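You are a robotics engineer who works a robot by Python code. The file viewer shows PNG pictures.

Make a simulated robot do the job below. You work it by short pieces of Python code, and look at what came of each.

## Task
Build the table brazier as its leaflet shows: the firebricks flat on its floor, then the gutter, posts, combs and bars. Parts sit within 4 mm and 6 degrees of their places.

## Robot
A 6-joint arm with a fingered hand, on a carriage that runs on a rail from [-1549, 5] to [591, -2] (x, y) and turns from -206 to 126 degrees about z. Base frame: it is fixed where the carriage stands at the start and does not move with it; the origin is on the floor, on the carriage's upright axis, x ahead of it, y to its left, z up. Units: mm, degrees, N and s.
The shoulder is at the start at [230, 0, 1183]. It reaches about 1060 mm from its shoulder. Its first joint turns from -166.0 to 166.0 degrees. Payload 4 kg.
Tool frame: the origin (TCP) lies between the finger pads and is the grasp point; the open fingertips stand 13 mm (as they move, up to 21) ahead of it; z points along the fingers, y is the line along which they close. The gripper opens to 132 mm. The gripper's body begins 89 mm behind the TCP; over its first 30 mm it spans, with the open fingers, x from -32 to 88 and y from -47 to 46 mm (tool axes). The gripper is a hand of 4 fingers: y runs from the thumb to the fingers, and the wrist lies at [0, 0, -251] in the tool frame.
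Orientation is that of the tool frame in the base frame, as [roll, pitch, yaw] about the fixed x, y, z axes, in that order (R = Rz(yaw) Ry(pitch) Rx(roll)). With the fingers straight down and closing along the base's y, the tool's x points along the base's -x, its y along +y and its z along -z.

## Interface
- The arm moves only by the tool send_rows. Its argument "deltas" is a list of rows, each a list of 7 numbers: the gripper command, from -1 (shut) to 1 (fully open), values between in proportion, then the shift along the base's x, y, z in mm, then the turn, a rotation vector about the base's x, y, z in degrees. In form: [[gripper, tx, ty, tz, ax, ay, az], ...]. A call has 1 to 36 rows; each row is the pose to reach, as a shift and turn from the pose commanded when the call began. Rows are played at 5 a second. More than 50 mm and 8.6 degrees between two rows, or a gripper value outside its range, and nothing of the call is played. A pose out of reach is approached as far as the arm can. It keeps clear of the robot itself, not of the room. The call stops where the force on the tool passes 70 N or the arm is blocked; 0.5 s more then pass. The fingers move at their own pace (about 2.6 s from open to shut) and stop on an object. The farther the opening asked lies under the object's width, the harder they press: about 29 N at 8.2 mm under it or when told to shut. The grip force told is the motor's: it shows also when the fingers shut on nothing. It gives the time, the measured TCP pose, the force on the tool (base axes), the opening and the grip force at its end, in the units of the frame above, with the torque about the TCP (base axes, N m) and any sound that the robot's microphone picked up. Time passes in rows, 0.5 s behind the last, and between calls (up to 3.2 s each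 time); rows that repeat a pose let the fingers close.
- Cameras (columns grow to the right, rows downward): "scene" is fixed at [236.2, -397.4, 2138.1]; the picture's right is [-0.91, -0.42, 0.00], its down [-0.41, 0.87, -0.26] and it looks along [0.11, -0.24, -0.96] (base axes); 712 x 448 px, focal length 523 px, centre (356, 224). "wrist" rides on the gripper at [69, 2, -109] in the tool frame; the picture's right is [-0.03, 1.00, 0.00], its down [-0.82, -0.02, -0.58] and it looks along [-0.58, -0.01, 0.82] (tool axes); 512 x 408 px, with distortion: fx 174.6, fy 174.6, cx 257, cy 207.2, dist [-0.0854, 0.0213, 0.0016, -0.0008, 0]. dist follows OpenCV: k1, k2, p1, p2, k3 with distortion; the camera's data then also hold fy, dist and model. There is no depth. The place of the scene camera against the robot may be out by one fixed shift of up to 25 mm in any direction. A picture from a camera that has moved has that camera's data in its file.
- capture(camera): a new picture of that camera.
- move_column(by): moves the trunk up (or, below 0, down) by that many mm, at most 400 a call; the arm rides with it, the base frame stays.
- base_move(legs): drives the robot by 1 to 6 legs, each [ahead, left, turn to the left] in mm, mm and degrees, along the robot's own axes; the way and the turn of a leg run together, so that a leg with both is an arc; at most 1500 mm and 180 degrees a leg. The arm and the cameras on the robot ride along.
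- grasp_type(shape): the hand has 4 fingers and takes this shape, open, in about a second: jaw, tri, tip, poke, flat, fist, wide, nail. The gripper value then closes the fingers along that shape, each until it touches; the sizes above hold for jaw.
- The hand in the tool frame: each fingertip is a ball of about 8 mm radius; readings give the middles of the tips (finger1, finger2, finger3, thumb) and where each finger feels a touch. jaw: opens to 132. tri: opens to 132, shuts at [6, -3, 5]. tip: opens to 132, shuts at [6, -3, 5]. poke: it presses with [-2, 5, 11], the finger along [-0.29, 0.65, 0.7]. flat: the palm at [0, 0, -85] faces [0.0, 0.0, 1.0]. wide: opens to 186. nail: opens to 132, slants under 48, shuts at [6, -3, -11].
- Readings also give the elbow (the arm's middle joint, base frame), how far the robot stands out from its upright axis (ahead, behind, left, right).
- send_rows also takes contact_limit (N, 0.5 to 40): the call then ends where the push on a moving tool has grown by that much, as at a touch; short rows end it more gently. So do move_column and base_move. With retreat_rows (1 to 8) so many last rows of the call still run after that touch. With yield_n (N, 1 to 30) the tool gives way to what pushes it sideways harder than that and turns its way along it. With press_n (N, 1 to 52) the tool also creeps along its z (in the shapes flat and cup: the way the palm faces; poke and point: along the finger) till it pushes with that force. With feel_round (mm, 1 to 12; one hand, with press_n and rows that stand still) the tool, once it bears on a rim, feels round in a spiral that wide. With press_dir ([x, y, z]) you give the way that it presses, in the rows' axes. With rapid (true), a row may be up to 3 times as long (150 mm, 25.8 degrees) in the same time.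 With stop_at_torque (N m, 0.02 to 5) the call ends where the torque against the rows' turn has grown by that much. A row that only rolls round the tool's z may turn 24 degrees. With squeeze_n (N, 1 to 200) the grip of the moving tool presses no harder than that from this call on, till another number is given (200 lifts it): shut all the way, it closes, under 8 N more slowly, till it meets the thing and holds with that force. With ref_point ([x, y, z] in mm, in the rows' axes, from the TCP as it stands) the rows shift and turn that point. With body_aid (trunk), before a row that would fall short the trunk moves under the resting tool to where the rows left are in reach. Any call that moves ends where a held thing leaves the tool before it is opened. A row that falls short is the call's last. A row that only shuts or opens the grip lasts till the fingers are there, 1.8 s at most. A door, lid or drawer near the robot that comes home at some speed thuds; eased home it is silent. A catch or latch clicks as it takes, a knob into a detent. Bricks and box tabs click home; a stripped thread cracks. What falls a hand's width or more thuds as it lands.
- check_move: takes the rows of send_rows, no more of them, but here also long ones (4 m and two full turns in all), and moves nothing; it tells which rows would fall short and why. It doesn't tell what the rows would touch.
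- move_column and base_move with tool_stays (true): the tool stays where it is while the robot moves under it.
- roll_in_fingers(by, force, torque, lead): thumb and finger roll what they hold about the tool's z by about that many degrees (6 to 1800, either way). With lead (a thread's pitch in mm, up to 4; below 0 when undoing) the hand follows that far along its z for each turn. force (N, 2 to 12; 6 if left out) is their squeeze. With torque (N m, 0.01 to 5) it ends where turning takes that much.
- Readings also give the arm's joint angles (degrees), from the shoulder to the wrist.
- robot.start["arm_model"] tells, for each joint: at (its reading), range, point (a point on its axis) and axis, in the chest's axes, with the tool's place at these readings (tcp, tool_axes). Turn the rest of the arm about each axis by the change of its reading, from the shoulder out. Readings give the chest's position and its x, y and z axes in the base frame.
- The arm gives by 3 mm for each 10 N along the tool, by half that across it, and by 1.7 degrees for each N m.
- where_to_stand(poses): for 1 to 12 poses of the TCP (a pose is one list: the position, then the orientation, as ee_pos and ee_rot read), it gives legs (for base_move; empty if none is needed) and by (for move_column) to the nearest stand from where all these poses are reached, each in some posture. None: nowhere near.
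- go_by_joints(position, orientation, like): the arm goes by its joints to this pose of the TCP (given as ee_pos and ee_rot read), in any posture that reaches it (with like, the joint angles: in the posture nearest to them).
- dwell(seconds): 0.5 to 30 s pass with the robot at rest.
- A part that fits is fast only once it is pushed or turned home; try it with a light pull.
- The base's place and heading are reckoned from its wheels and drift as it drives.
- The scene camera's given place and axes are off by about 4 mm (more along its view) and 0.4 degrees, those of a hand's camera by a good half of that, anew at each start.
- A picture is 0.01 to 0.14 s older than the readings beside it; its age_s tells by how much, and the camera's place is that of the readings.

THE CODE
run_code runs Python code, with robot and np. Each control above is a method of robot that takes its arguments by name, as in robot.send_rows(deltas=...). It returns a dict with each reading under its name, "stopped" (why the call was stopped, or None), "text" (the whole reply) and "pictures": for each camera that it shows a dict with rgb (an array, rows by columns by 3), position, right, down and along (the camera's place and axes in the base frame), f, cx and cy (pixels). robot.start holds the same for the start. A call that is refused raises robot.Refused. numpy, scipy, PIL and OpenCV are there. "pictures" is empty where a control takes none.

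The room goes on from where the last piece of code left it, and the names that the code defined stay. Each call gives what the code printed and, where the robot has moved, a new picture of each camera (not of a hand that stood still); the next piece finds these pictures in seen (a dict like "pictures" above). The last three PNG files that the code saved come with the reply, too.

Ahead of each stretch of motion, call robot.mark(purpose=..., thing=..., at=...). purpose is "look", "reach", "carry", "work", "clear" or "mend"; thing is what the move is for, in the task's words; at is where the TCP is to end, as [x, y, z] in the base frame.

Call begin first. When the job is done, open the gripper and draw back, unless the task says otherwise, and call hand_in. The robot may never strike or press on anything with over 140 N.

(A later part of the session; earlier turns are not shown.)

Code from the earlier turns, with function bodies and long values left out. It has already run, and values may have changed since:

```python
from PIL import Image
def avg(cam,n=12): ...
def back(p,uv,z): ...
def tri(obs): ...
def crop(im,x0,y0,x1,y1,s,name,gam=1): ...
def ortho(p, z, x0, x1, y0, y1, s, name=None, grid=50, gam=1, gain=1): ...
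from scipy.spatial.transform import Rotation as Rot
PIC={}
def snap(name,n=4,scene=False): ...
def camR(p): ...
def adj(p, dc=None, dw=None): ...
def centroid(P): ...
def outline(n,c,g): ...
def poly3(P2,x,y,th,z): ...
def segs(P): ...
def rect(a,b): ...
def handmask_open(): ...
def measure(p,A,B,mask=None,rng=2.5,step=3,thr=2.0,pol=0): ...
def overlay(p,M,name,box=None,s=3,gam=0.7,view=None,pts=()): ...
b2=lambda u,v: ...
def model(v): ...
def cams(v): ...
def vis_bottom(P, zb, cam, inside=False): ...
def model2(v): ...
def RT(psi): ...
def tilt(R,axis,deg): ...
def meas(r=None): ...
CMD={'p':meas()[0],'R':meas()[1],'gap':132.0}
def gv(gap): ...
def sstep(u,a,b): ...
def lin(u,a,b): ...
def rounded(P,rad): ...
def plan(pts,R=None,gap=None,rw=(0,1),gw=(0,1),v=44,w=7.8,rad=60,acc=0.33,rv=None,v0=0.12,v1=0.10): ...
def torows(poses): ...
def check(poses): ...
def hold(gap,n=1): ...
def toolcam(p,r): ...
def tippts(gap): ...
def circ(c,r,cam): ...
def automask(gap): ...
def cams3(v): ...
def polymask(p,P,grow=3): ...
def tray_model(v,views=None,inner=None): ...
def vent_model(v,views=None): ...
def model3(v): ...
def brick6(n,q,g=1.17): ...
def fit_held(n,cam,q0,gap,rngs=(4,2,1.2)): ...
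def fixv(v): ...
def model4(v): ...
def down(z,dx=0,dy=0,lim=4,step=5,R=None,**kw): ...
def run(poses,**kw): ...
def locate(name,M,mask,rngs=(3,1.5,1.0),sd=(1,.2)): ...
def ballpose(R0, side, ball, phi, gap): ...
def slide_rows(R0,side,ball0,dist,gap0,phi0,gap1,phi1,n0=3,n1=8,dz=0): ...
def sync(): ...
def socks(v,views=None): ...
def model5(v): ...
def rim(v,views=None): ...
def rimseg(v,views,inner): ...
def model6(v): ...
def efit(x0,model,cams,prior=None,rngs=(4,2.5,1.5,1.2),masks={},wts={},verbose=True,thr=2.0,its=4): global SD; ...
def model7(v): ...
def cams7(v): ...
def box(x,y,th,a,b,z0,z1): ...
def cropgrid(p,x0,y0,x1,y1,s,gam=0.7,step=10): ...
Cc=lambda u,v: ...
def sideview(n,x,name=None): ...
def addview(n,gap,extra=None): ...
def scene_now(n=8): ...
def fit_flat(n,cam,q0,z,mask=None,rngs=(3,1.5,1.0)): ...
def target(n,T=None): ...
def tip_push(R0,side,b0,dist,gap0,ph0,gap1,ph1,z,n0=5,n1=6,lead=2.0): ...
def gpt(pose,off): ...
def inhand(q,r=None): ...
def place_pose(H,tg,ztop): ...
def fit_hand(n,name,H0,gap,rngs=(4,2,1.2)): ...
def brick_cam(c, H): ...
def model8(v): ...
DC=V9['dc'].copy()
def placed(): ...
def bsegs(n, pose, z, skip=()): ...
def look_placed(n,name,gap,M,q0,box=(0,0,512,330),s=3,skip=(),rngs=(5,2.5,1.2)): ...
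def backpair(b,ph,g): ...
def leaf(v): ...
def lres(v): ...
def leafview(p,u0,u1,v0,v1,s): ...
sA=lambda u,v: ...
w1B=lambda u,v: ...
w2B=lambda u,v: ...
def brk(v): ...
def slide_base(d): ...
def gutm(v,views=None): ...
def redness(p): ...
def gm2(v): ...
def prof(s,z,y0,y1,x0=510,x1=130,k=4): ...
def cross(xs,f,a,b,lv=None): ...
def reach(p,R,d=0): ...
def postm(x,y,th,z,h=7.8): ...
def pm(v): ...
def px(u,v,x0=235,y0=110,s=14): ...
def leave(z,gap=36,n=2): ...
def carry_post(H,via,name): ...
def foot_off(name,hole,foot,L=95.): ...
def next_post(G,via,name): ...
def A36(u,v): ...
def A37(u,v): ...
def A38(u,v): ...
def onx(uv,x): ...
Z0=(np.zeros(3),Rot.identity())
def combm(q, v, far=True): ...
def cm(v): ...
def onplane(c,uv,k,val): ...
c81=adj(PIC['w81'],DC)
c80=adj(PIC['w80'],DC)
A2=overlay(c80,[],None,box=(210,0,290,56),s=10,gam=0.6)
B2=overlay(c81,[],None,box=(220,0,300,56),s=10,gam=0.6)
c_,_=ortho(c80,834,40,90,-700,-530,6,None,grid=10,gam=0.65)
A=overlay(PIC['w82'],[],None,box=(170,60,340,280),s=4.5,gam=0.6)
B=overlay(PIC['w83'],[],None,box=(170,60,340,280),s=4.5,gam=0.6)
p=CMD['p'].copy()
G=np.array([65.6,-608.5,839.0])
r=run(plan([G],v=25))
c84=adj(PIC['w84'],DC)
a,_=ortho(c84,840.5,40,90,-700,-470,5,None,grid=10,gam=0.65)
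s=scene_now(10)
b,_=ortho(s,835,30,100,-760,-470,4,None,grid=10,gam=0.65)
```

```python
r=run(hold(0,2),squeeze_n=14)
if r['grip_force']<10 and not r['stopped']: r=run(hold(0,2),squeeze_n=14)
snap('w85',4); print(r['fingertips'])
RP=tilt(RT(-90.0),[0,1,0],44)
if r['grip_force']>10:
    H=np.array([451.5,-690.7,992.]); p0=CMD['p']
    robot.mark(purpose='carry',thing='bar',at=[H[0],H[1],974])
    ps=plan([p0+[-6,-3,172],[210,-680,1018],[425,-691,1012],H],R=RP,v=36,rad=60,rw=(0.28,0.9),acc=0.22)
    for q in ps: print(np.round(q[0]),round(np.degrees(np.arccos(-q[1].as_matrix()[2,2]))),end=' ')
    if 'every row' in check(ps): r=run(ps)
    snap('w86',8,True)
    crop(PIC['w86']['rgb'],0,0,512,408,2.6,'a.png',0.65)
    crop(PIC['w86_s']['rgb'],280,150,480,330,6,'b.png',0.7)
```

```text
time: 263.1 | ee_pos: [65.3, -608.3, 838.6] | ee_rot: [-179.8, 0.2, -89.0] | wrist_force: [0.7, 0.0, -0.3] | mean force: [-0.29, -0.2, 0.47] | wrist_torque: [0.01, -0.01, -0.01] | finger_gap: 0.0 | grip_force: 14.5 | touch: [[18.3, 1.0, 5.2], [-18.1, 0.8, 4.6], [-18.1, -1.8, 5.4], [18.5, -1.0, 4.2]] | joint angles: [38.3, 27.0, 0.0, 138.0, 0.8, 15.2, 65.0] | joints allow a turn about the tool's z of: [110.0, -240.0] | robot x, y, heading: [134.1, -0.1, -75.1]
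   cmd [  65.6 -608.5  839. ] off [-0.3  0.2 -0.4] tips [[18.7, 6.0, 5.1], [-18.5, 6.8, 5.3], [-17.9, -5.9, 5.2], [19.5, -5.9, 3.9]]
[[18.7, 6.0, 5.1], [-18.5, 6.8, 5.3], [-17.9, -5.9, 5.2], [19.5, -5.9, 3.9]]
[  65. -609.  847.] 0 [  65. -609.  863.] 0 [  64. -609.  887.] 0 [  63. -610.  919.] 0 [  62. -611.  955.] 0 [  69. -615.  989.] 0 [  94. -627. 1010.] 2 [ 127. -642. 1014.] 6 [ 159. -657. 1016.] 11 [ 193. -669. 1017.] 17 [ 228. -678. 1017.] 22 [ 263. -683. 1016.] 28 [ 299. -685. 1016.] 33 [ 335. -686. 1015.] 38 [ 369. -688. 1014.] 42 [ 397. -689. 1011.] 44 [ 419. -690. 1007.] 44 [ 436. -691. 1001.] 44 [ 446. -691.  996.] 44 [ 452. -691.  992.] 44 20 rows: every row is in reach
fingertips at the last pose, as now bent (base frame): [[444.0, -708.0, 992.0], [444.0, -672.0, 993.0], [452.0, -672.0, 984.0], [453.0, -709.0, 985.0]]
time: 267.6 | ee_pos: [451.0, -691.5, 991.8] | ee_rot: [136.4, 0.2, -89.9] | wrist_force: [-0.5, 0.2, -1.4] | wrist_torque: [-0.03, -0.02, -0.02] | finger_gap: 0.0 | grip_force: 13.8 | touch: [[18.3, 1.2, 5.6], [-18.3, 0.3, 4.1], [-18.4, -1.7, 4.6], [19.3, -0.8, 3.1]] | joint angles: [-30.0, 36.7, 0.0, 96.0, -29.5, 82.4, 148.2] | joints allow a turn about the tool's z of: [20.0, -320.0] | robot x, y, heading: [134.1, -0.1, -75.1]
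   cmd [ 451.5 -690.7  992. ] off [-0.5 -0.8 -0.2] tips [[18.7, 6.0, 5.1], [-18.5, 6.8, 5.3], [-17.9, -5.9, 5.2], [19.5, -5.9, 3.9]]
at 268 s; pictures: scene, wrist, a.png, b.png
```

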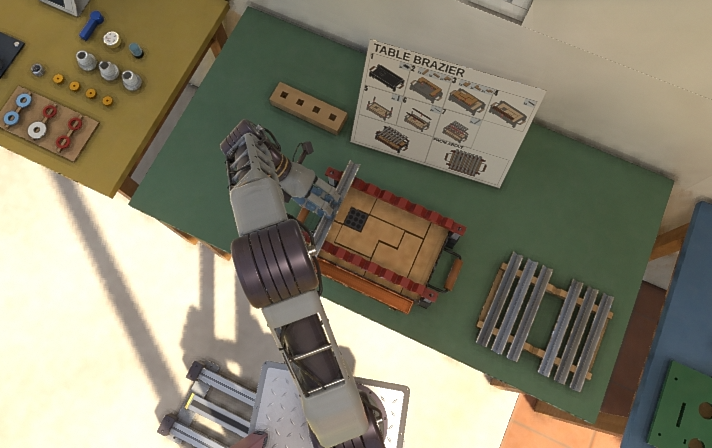

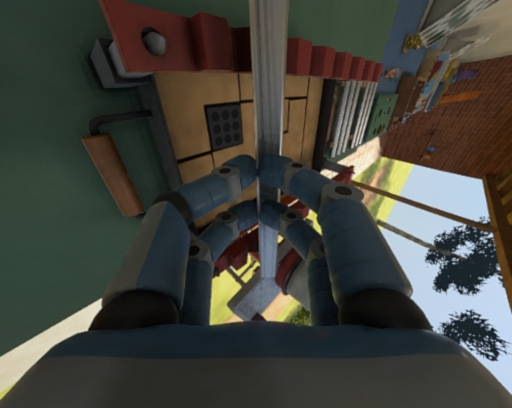

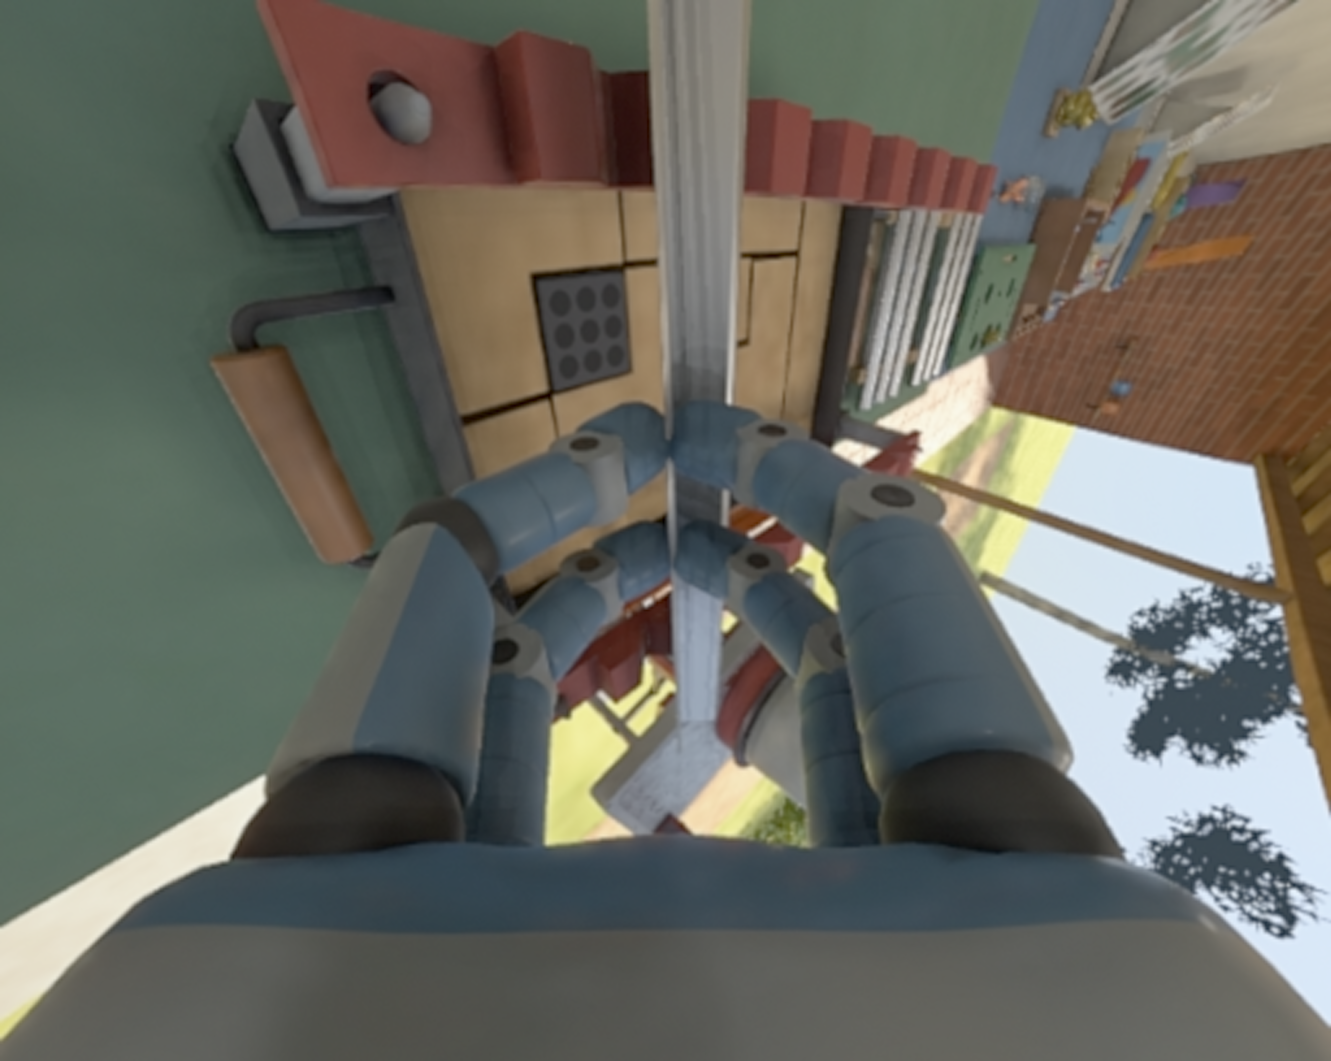

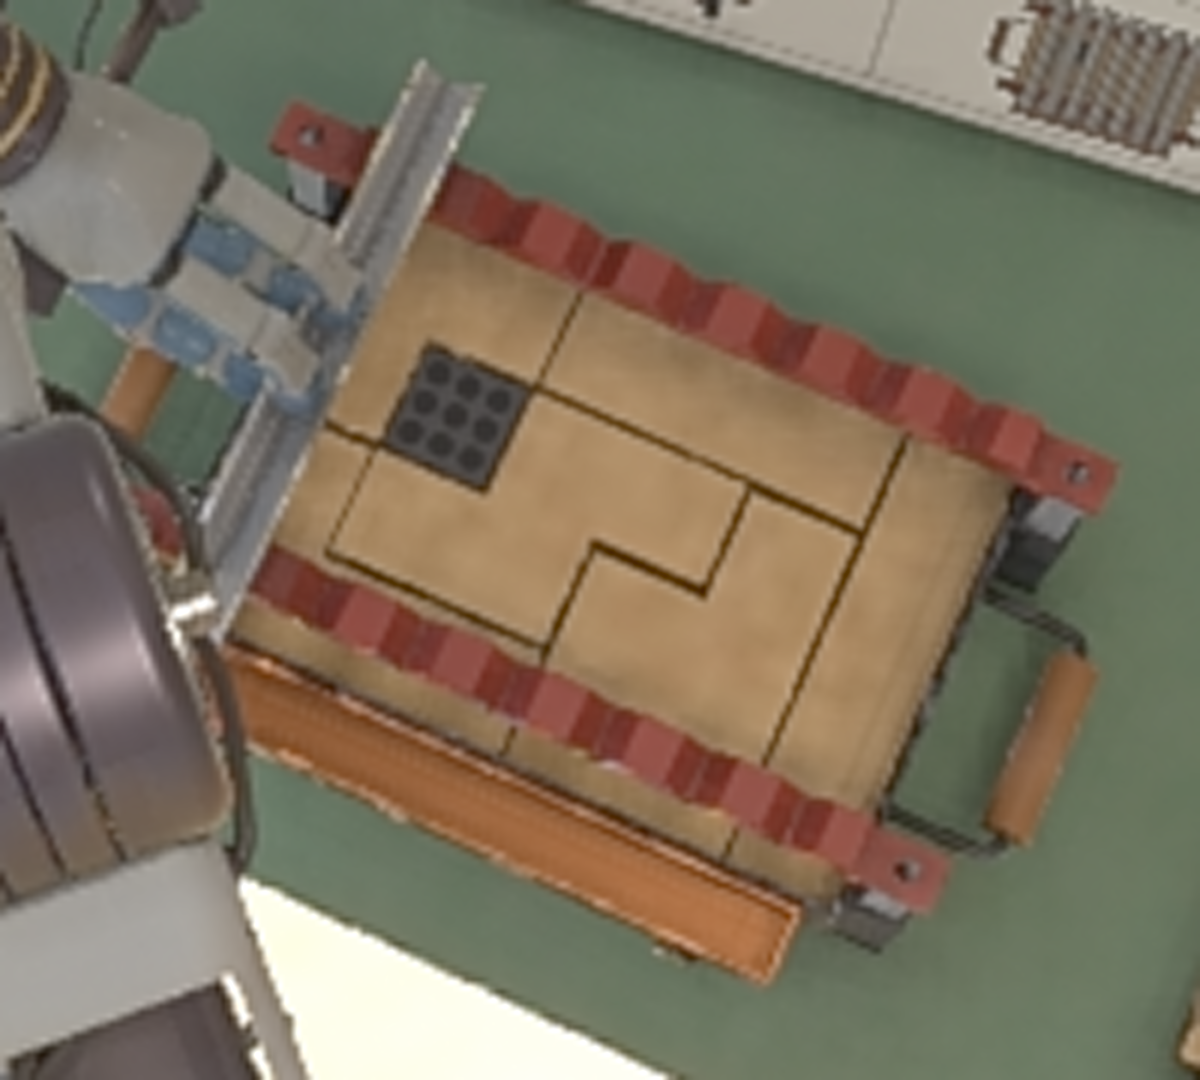

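```python
s=scene_now(24)
a,_=ortho(s,992.5,400,480,-840,-545,4,None,grid=10,gam=0.7); b,_=ortho(s,971,360,510,-840,-545,4,None,grid=10,gam=0.7); c_,_=ortho(s,971,130,280,-840,-545,4,None,grid=10,gam=0.7)
Image.fromarray(np.hstack([a,b,c_])).save('a.png')
def profy(s,z,x0,x1,y0,y1,k=4):
    im,raw=ortho(s,z,x0,x1,y0,y1,k,None,grid=0); return np.arange(y0,y1,1/k),raw.mean(1)
for xt in (218.3,258.3,298.3,338.3,378.3):
    ys,b=profy(s,971,xt-5,xt+5,-800,-580); red=b[:,0]-b[:,1]; g=b[:,0]
    print(xt,cross(ys,red,-795,-782),cross(ys,red,-624,-611))
c86=adj(PIC['w86'],DC); print(brick_cam(c86,Z0)[0])
ortho(c86,971,380,510,-810,-750,8,'b.png',grid=10,gam=0.6);
```

```text
218.3 [-787.9] [-616.5]
258.3 [-788.0] [-616.5]
298.3 [-788.1] [-616.9]
338.3 [-788.1] [-617.4]
378.3 [-788.0] [-617.3]
[ 451.27 -690.87  992.84  136.33    0.03  -89.99]
at 268 s; pictures: a.png, b.png
```

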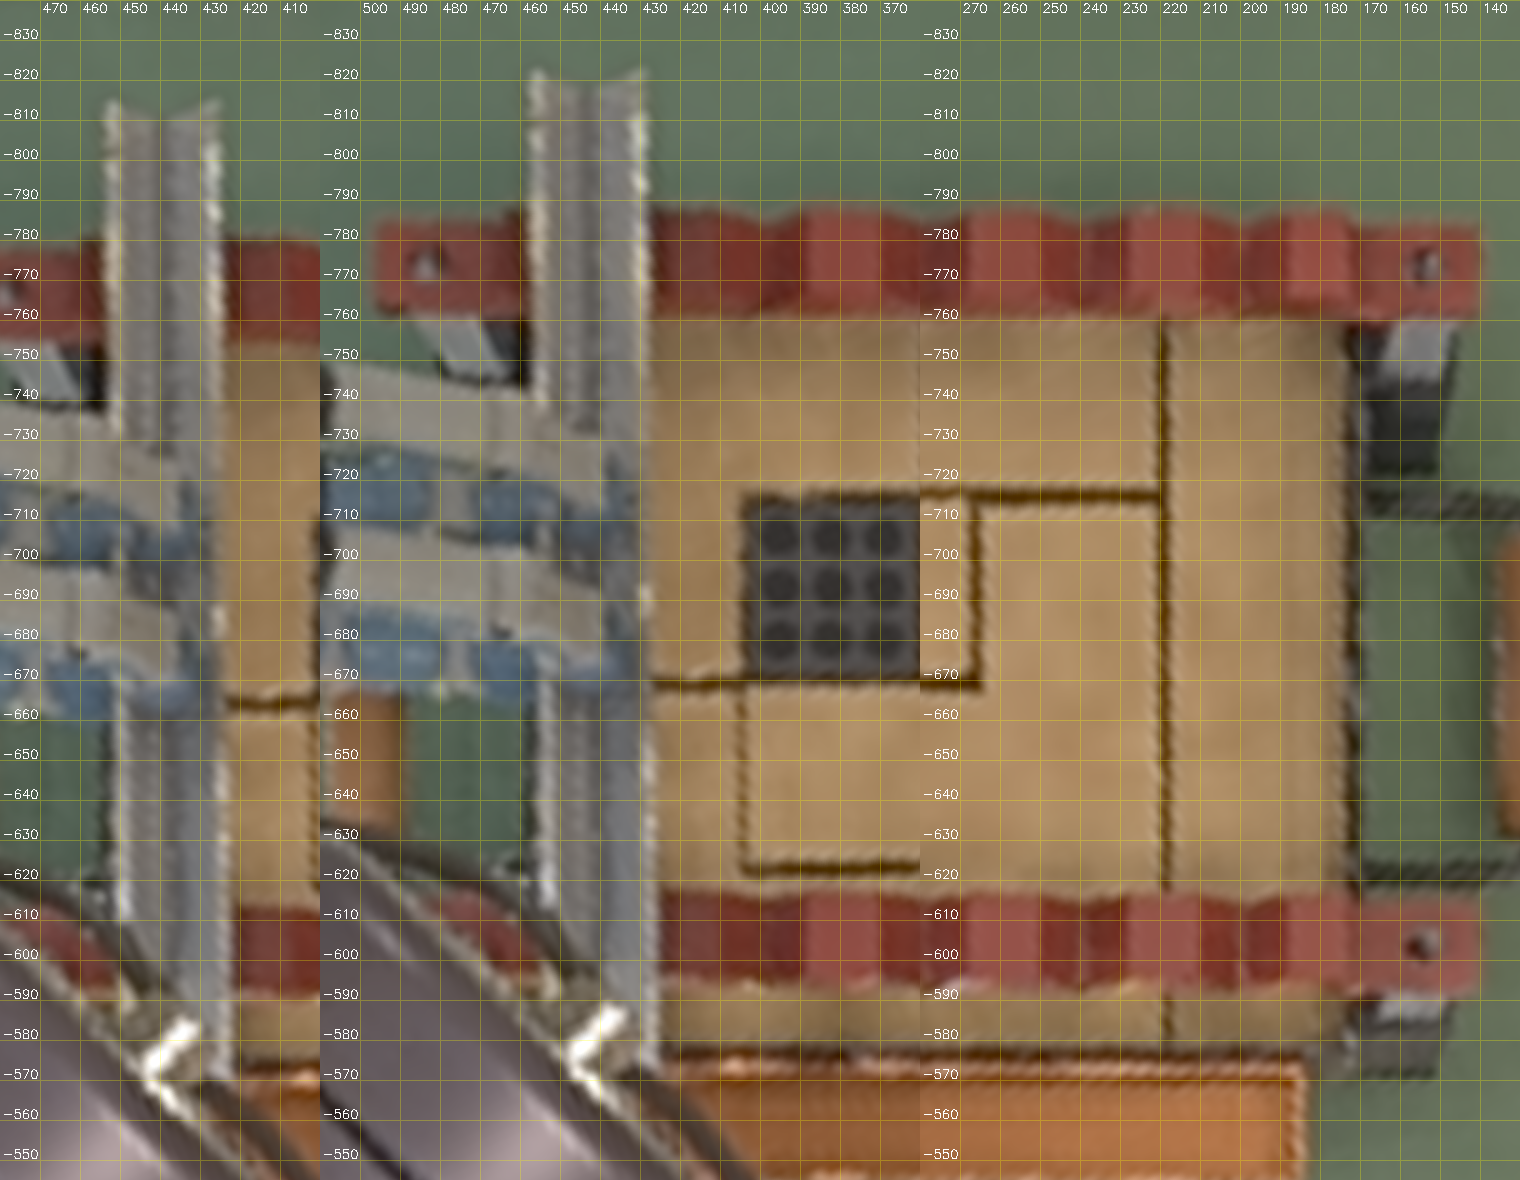

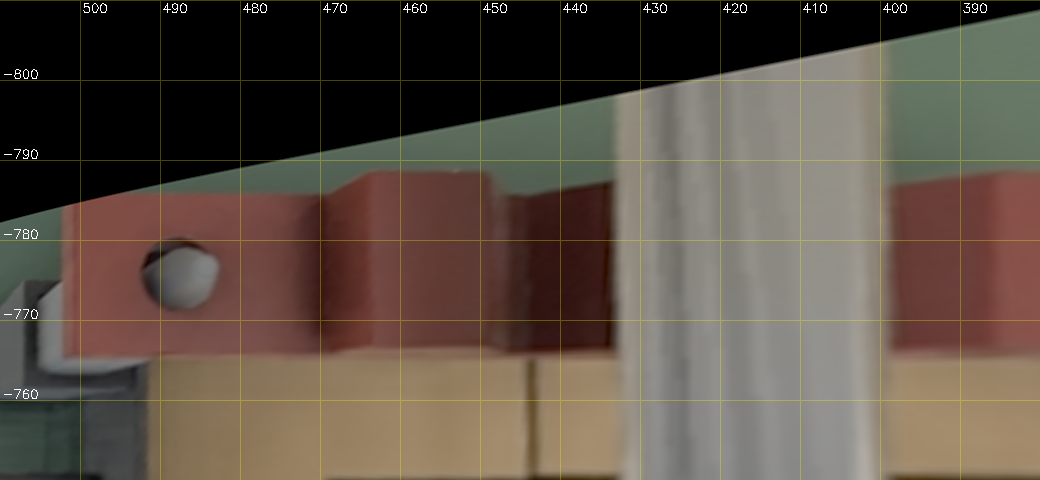

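```python
s=scene_now(24)
a,_=ortho(s,847,-290,20,-830,-800,5,None,grid=10,gam=0.7); b,_=ortho(s,847,-290,20,-580,-550,5,None,grid=10,gam=0.7)
Image.fromarray(np.vstack([a,b])).save('c.png')
r=down(968,dx=0,dy=-1.4,lim=3,step=3,R=tilt(RP,[0,0,1],-0.4))
snap('w87',4,True)
s=scene_now(12)
a,_=ortho(s,975,380,500,-840,-545,4,'a.png',grid=10,gam=0.7)
```

```text
time: 269.6 | ee_pos: [450.6, -692.7, 975.1] | ee_rot: [136.4, 0.1, -90.4] | wrist_force: [0.1, -0.2, 0.6] | wrist_torque: [0.03, 0.03, -0.02] | finger_gap: 0.0 | grip_force: 14.1 | touch: [[17.8, 0.9, 4.7], [-18.1, 1.1, 4.8], [-18.2, -1.6, 4.6], [18.2, -1.0, 4.1]] | joint angles: [-29.8, 38.4, 0.0, 96.0, -29.4, 81.1, 149.3] | joints allow a turn about the tool's z of: [20.0, -320.0] | robot x, y, heading: [134.1, -0.1, -75.1] | stopped in row 8: the force on the tool changed by as much as was asked; the commanded pose now lies on the row's line, as far along as the tool got
   cmd [ 451.5 -692.1  975.4] gap 0.0
at 270 s; pictures: scene, wrist, c.png, a.png
```

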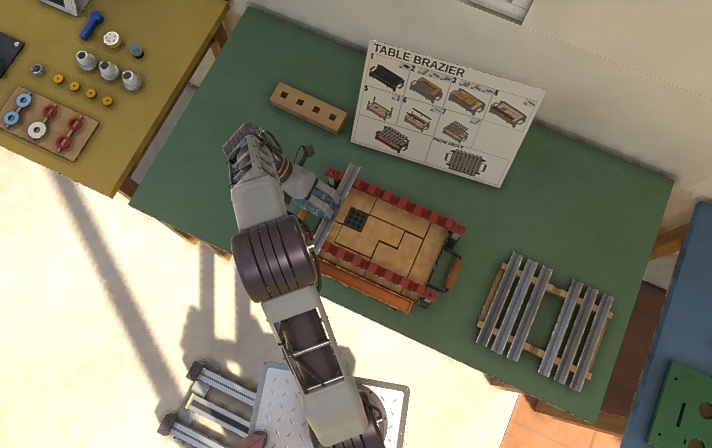

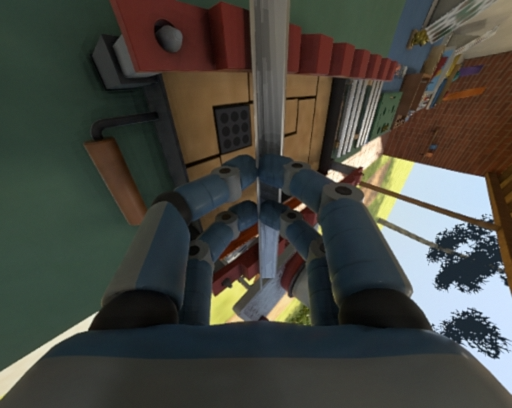

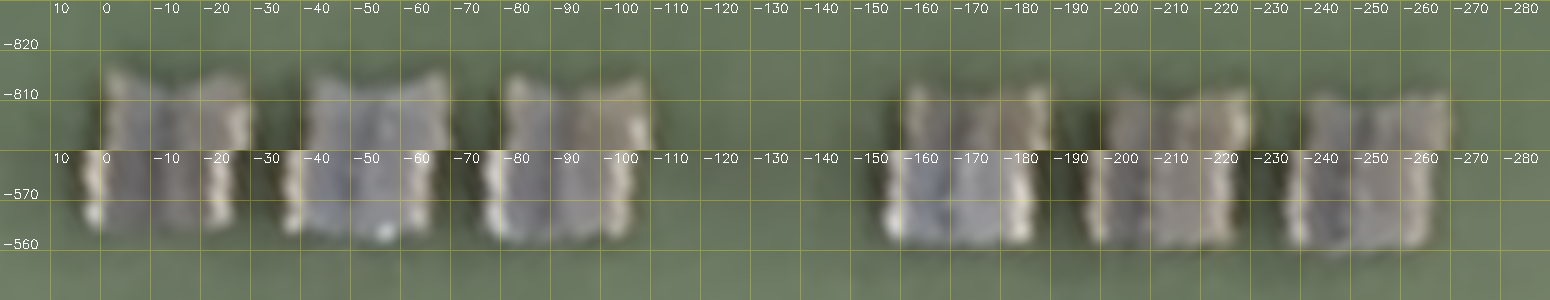

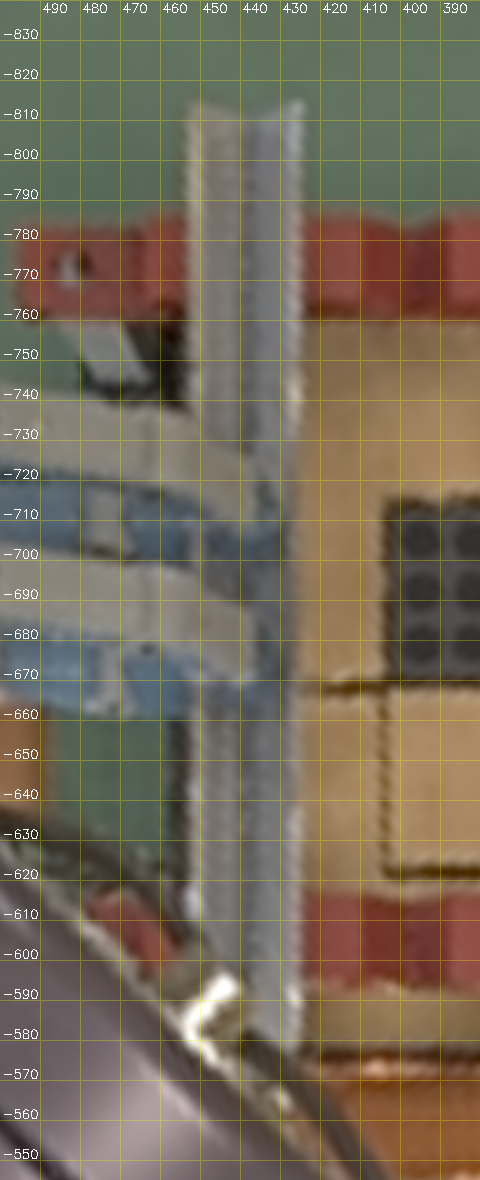

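```python
p=CMD['p']+[0,-3.0,0.2]
robot.mark(purpose='work',thing='bar',at=p.tolist())
r=run([(p,CMD['R'],0)])
robot.mark(purpose='clear',thing='bar',at=(p+[15,0,35]).tolist())
r=run(hold(12,1))
snap('w88',4,True)
s=scene_now(12)
a,_=ortho(s,976,380,500,-840,-545,4,'a.png',grid=10,gam=0.7)
overlay(PIC['w88'],[],'b.png',box=(170,0,340,300),s=4,gam=0.6);
```

```text
time: 270.2 | ee_pos: [451.4, -694.9, 975.6] | ee_rot: [136.4, 0.1, -90.4] | wrist_force: [1.3, 0.9, -0.2] | wrist_torque: [-0.02, -0.02, -0.02] | finger_gap: 0.0 | grip_force: 13.9 | touch: [[17.3, 0.9, 5.0], [-17.5, 1.2, 4.9], [-17.3, -1.0, 4.8], [19.1, -0.9, 4.2]] | joint angles: [-29.6, 38.6, 0.0, 95.6, -29.5, 81.3, 149.0] | joints allow a turn about the tool's z of: [20.0, -320.0] | robot x, y, heading: [134.1, -0.1, -75.1]
   cmd [ 451.5 -695.1  975.6] off [-0.1  0.2  0. ] tips [[18.7, 6.0, 5.1], [-18.5, 6.8, 5.3], [-17.9, -5.9, 5.2], [19.5, -5.9, 3.9]]
time: 271.5 | ee_pos: [451.3, -695.0, 975.6] | ee_rot: [136.4, 0.1, -90.4] | wrist_force: [-0.2, 0.7, 0.0] | mean force: [0.04, 0.13, 0.3] | wrist_torque: [0.0, 0.0, 0.02] | finger_gap: 13.4 | grip_force: 0.0 | joint angles: [-29.6, 38.5, 0.0, 95.6, -29.5, 81.2, 149.0] | joints allow a turn about the tool's z of: [20.0, -320.0] | robot x, y, heading: [134.1, -0.1, -75.1]
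   cmd [ 451.5 -695.1  975.6] off [-0.2  0.1  0. ] tips [[18.2, 13.4, 5.4], [-18.7, 13.9, 4.3], [-18.6, -14.0, 4.9], [18.6, -13.9, 3.8]]
at 272 s; pictures: scene, wrist, a.png, b.png
```

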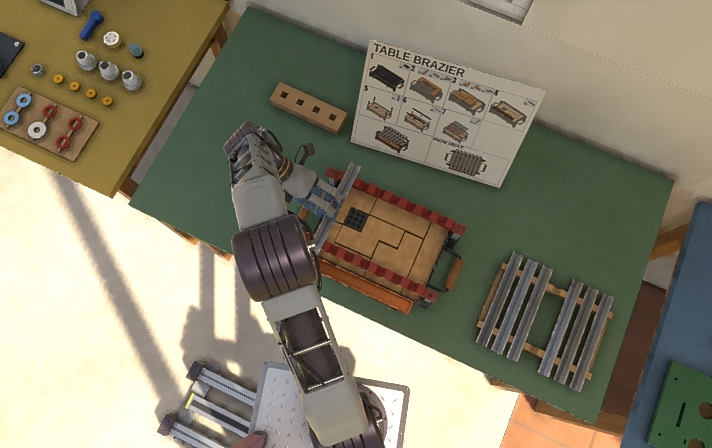

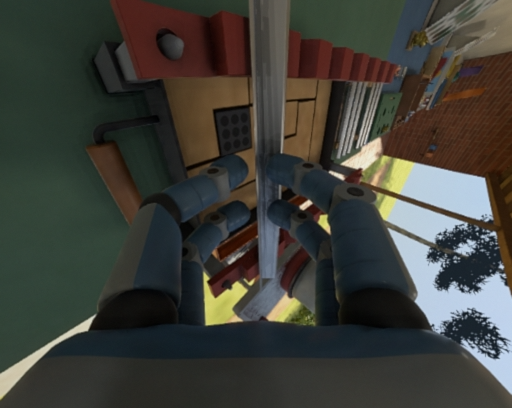

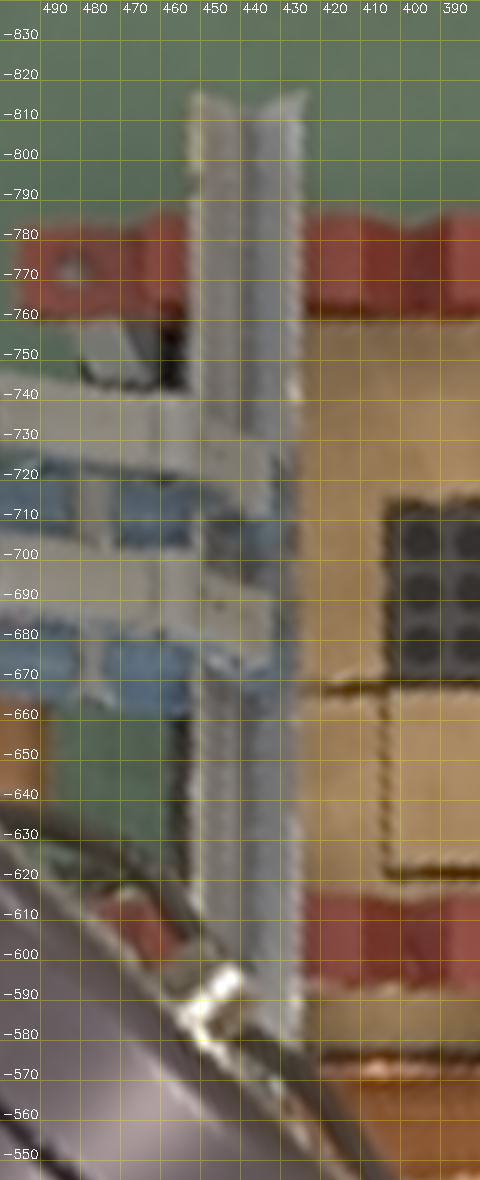

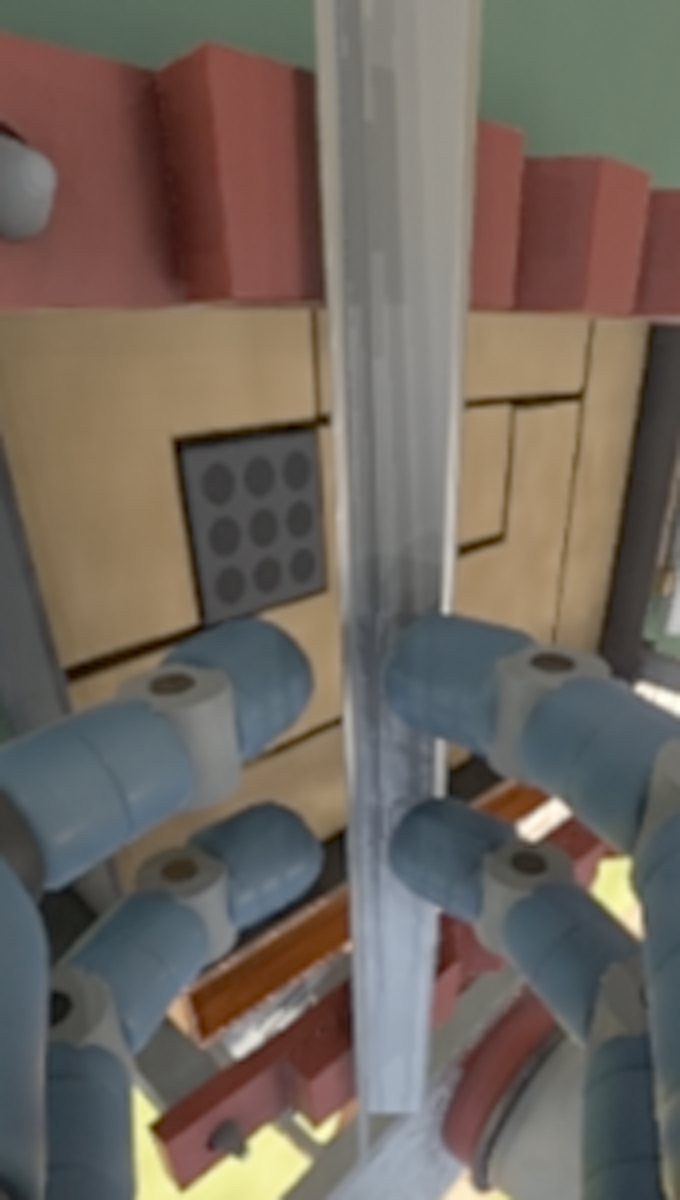

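```python
c83=adj(PIC['w83'],DC); c79=adj(PIC['w79'],DC)
A=overlay(c83,[],None,box=(325,0,485,200),s=5,gam=0.5);B=overlay(c84,[],None,box=(310,60,470,260),s=5,gam=0.5)
Image.fromarray(np.hstack([A,B])).save('a.png'); print(c83['position'],c84['position'])
```

```text
[  62.95 -610.91  944.71] [  64.16 -674.11  943.81]
at 272 s; pictures: a.png
```

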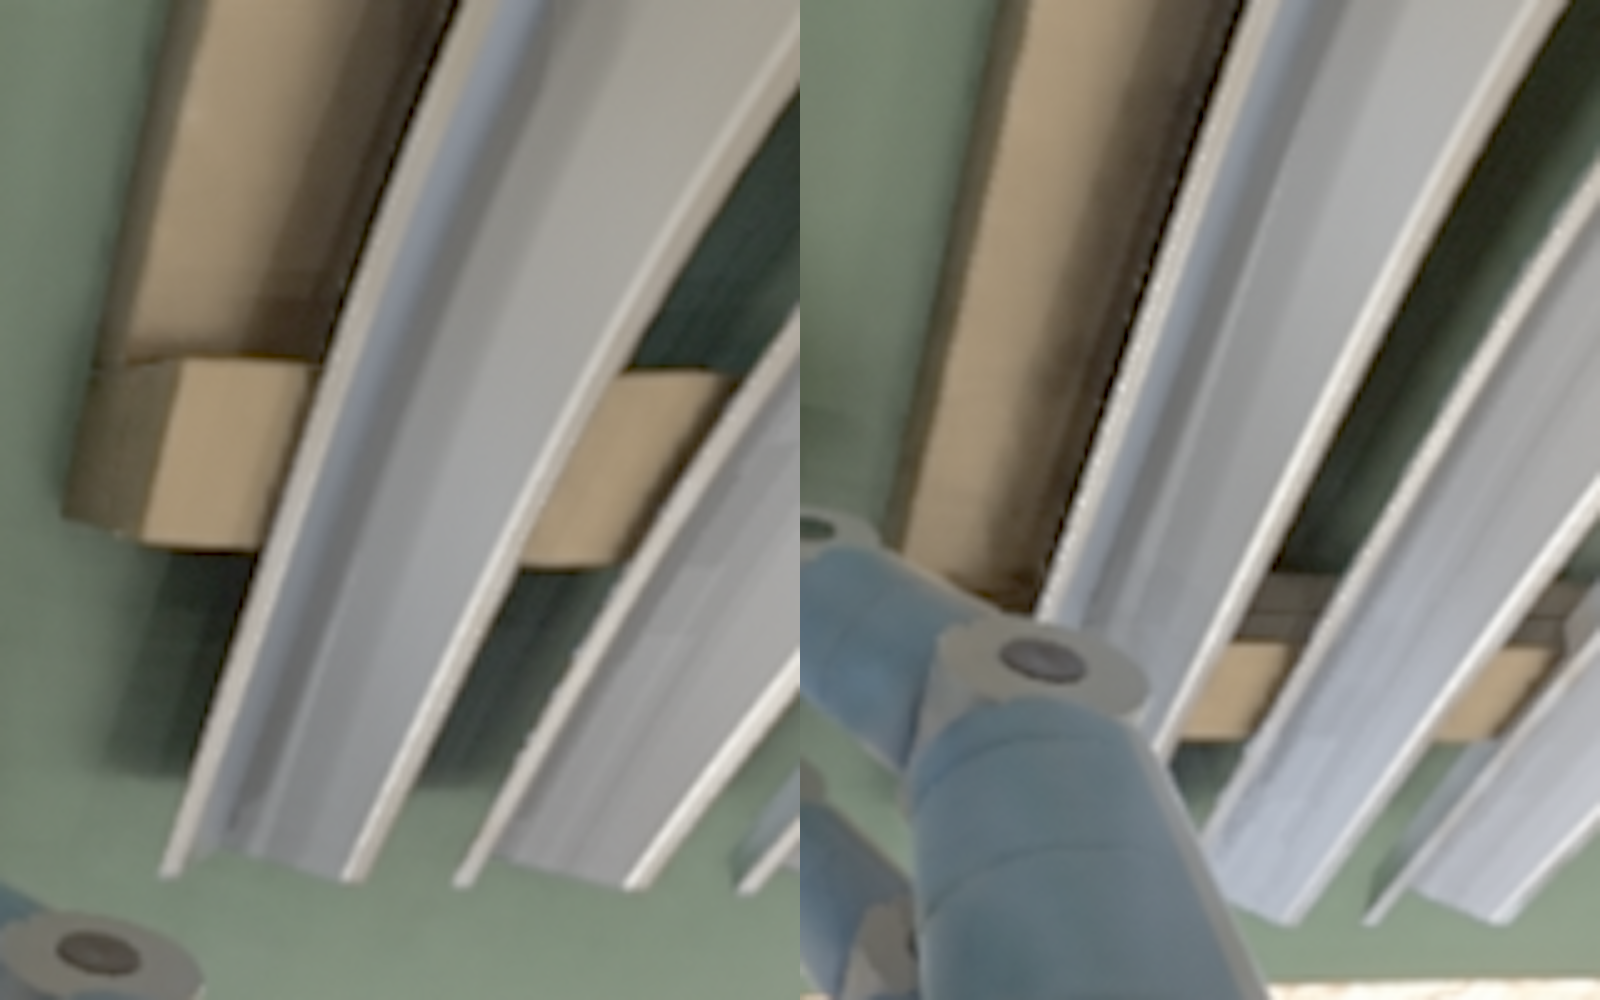

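```python
P83=lambda u,v: px(u,v,325,0,5)
B0=back(c83,P83(93,372),821); print('foot',B0, back(c83,P83(63,515),821), back(c83,P83(160,30),821))
for n,uv in dict(rail=(122,360),rail2=(195,30),tooth=(182,360),tooth2=(143,542)).items(): print(n,onplane(c83,P83(*uv),0,B0[0]))
print('bar tips',[np.round(back(c83,P83(*uv),847),1) for uv in [(160,878),(182,880),(343,882),(362,882),(453,886)]])
print([np.round(tri([(c83,P83(*a)),(c84,px(b[0]-800,b[1],310,60,5))])[0],1) for a,b in [((635,890),(1292,924)),((745,893),(1372,925))]])
```

```text
foot [  12.86 -618.45  821.  ] [  13.15 -603.25  821.  ] [  13.24 -646.51  821.  ]
rail [  12.9 -619.2  828.4]
rail2 [  12.9 -644.4  828.2]
tooth [  12.9 -618.4  842.2]
tooth2 [  12.9 -602.3  843.1]
bar tips [array([   1.9, -565.3,  847. ]), array([  -1.1, -565.1,  847. ]), array([ -22.7, -565.1,  847. ]), array([ -25.3, -565.1,  847. ]), array([ -38.2, -564.7,  847. ])]
[array([ -65.4, -563.9,  845.7]), array([ -80.3, -563.8,  846.2])]
at 272 s; pictures: none, as the robot has not moved
```

```python
YAW=-0.87; ZV=831.9
def barpose(xc,yc,zv,theta,s,back_=0.,bias=0.,yaw=YAW):
    # hand leans to -x; pinch on the -x flank, s along the slant from the keel
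    Rb=Rot.from_euler('z',yaw,degrees=True); R=Rb*tilt(RT(-90),[0,1,0],-theta)
    S=s+back_; n=1.3+bias
    Q=np.array([xc,yc,zv])+Rb.apply([-(S-n)*0.7071,0,(S+n)*0.7071])
    return Q-R.apply([0,0,6.]),R
BARS=[(-251.9,-685.4),(-211.9,-686.0),(-171.9,-686.6),(-92.2,-688.0),(-52.2,-688.8),(-12.2,-689.5)]
p=CMD['p'].copy(); zt=CMD['R'].apply([0,0,1])
G,R=barpose(*BARS[0],ZV,31,15.8,0,0.8); H,_=barpose(*BARS[0],ZV,31,15.8,16,0.8)
robot.mark(purpose='reach',thing='bar',at=G.tolist())
ps=plan([p-zt*30,p+[0,2,62],[100,-689,1025],[-270,-685.5,950],H+[-10,0,22],H],R=R,gap=7,gw=(0.5,0.6),v=44,rad=60,rw=(0.06,0.8))
for q in ps: print(np.round(q[0]),round(np.degrees(np.arcsin(-q[1].as_matrix()[0,2]))),end=' ')
if 'every row' in check(ps): r=run(ps)
snap('w89',6,True)
crop(PIC['w89']['rgb'],100,0,420,320,4,'a.png',0.65)
s=scene_now(12)
a,_=ortho(s,976,380,500,-840,-545,4,'b.png',grid=10,gam=0.7)
```

```text
[ 459. -695.  985.] 44 [ 465. -694. 1011.] 44 [ 434. -693. 1033.] 42 [ 391. -692. 1035.] 39 [ 347. -692. 1034.] 34 [ 304. -691. 1032.] 29 [ 260. -691. 1031.] 24 [ 217. -690. 1029.] 18 [ 173. -690. 1028.] 12 [ 130. -689. 1025.] 5 [  87. -689. 1021.] -1 [  44. -688. 1014.] -7 [   1. -688. 1005.] -13 [ -42. -688.  996.] -18 [ -84. -687.  988.] -23 [-127. -687.  979.] -27 [-169. -686.  970.] -30 [-212. -686.  962.] -31 [-253. -686.  947.] -31 [-278. -685.  918.] -31 [-282. -685.  889.] -31 [-279. -685.  870.] -31 [-276. -685.  861.] -31 23 rows: every row is in reach
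fingertips at the last pose, as now bent (base frame): [[-285.0, -703.0, 849.0], [-285.0, -667.0, 849.0], [-261.0, -667.0, 864.0], [-262.0, -704.0, 864.0]]
time: 276.6 | ee_pos: [-276.9, -684.5, 860.1] | ee_rot: [-148.8, -0.1, -90.5] | wrist_force: [0.1, -1.5, 0.3] | wrist_torque: [0.03, -0.01, 0.0] | finger_gap: 6.7 | grip_force: 0.1 | joint angles: [71.4, 63.4, 0.0, 58.1, 17.0, 85.4, 28.6] | joints allow a turn about the tool's z of: [140.0, -200.0] | robot x, y, heading: [134.1, -0.1, -75.1]
   cmd [-275.99 -685.03  861.01] off [-0.91  0.53 -0.91] tips [[18.5, 10.7, 5.0], [-18.4, 11.4, 5.1], [-17.7, -10.8, 5.0], [19.2, -12.3, 6.0]]
at 277 s; pictures: scene, wrist, a.png, b.png
```

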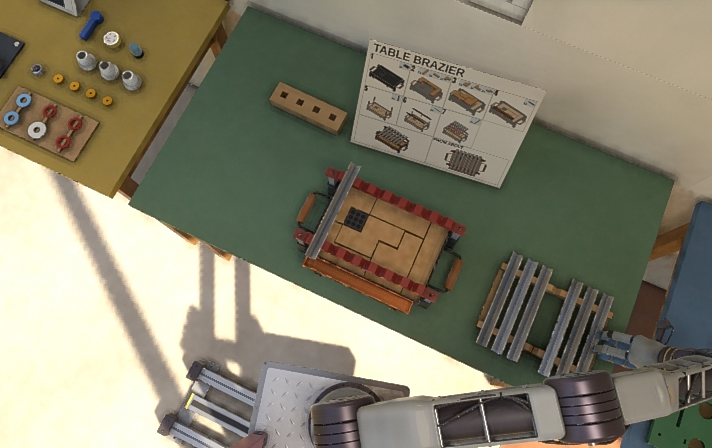

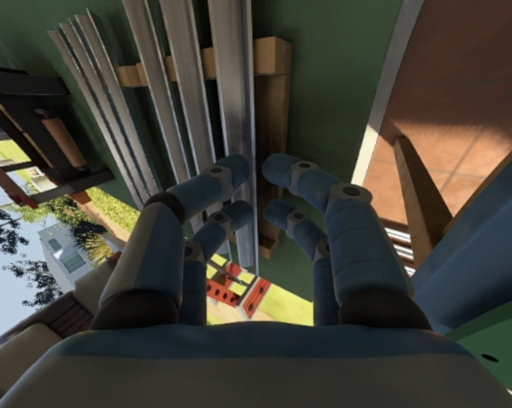

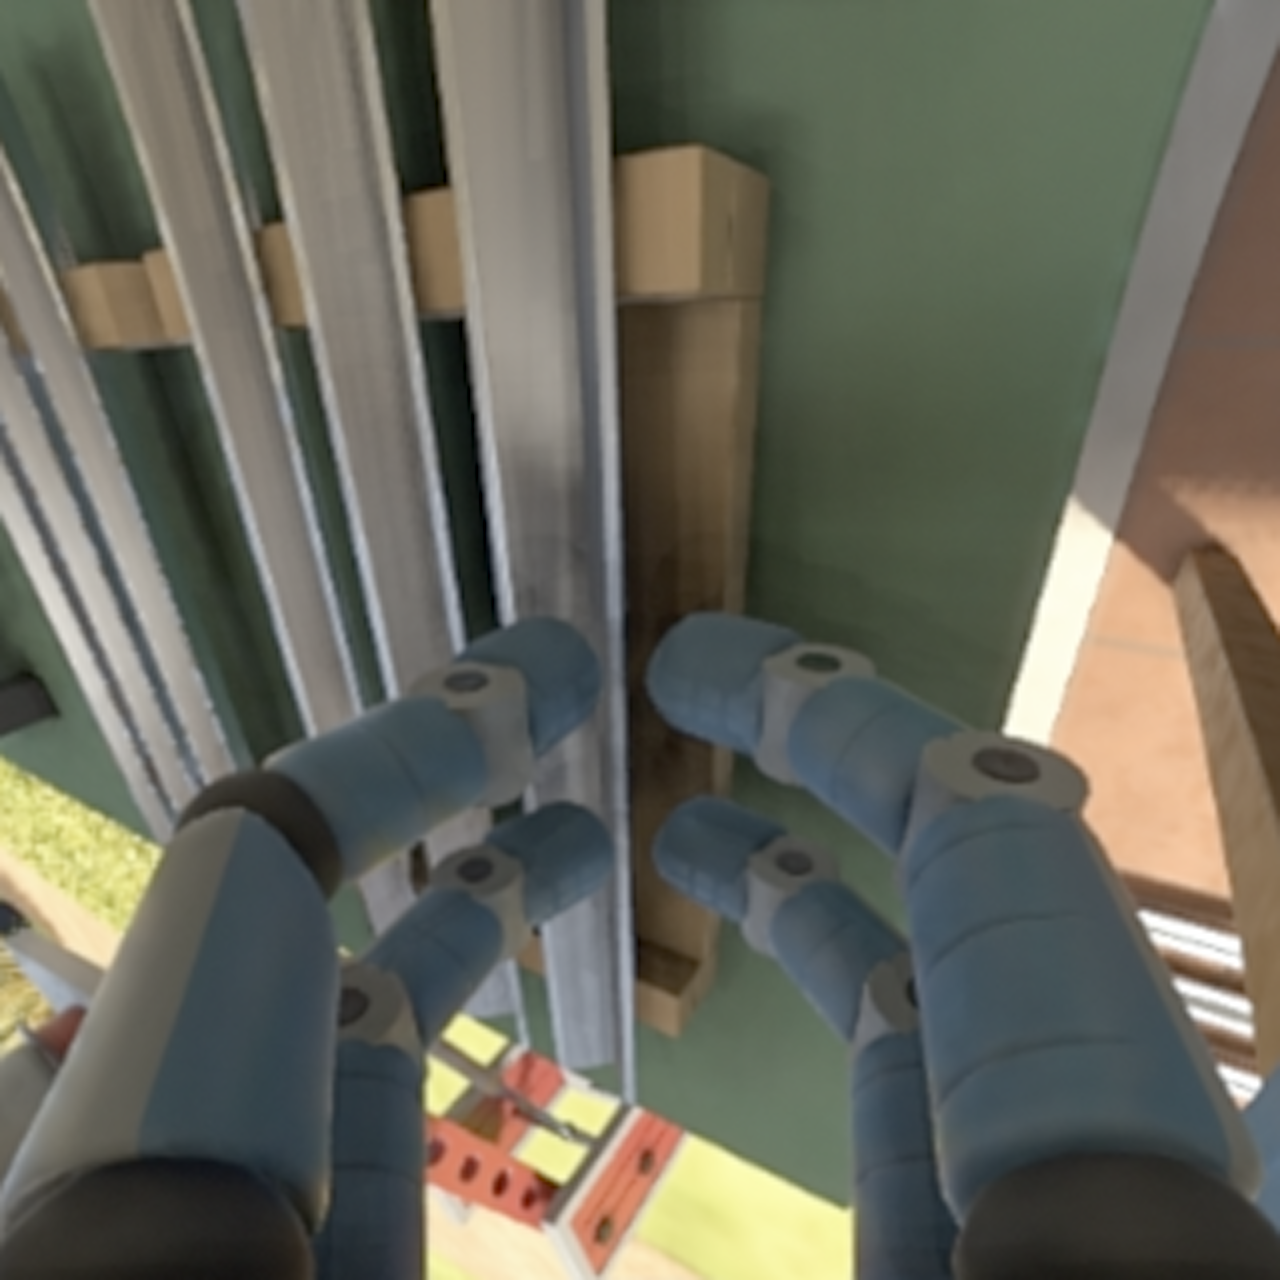

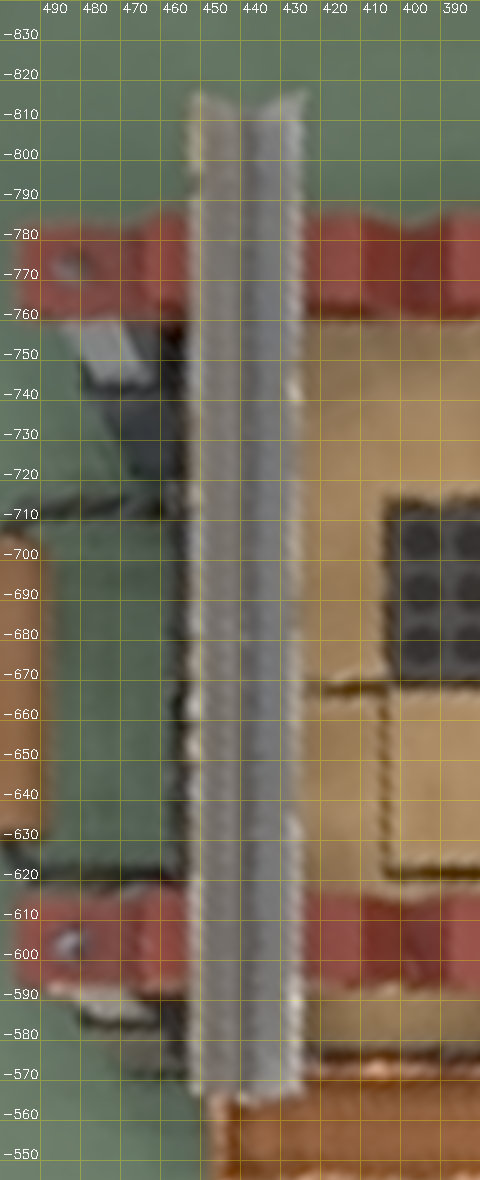

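```python
def barm(xc,yc,zv,yaw,pts=((-13.8,13.8),(13.8,13.8)),L=125):
    Rb=Rot.from_euler('z',yaw,degrees=True); o=np.array([xc,yc,zv])
    return [(o+Rb.apply([x,-L,z]),o+Rb.apply([x,L,z])) for x,z in pts]
def fitrack(name,ks,x0,y0,gap=7,z0=ZV,sdz=0.8):
    c=adj(PIC[name],DC)
    def m(v):
        S=[]
        for k in ks:
            a,b=barm(v['x']+40*k,y0,v['z'],v['yaw']); S+=[a+(None,-1),b+(None,1)]
        return S
    mask=automask(gap)
    v=efit(dict(x=x0,z=z0,yaw=YAW),lambda v:[s[:3] for s in m(v)],lambda v:{'c':c},dict(z=(z0,sdz)),rngs=(2,1.5,1),masks={'c':mask},thr=4)
    M=[s[:2] for s in m(v)]
    for sg in (1,):
        Rb=Rot.from_euler('z',v['yaw'],degrees=True); o=np.array([v['x'],y0,v['z']])
        P=[o+Rb.apply([x,125,z]) for x,z in ((-13.8,13.8),(-11.95,15.6),(0,3.7),(11.95,15.6),(13.8,13.8))]
        M+=list(zip(P[:-1],P[1:]))
    overlay(c,M,'a.png',box=(150,0,300,290),s=4.5,gam=0.65)
    b=brick_cam(c,Z0); print('TCP',b[0]); return v,b[1]
v,P=fitrack('w89',(0,1,2),BARS[0][0],BARS[0][1])
c89=adj(PIC['w89'],DC)
Q=lambda u,v: px(u,v,100,0,4)
B0=back(c89,Q(765,298),821); print('foot',B0,'rail',onplane(c89,Q(745,298),0,B0[0]),'tooth',onplane(c89,Q(700,297),0,B0[0]))
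print('end',back(c89,Q(630,1103),v['z']+14.7))
```

```text
{'c': (134, 0.25)}
  x -253.19 +- 0.2
  z 833.54 +- 0.2
  yaw -0.92 +- 0.1
TCP [-276.25 -683.47  860.78 -148.86    0.02  -90.6 ]
foot [-280.58 -757.17  821.  ] rail [-280.6 -756.8  829.1] tooth [-280.6 -756.2  844.6]
end [-263.92 -563.45  848.24]
at 277 s; pictures: a.png
```

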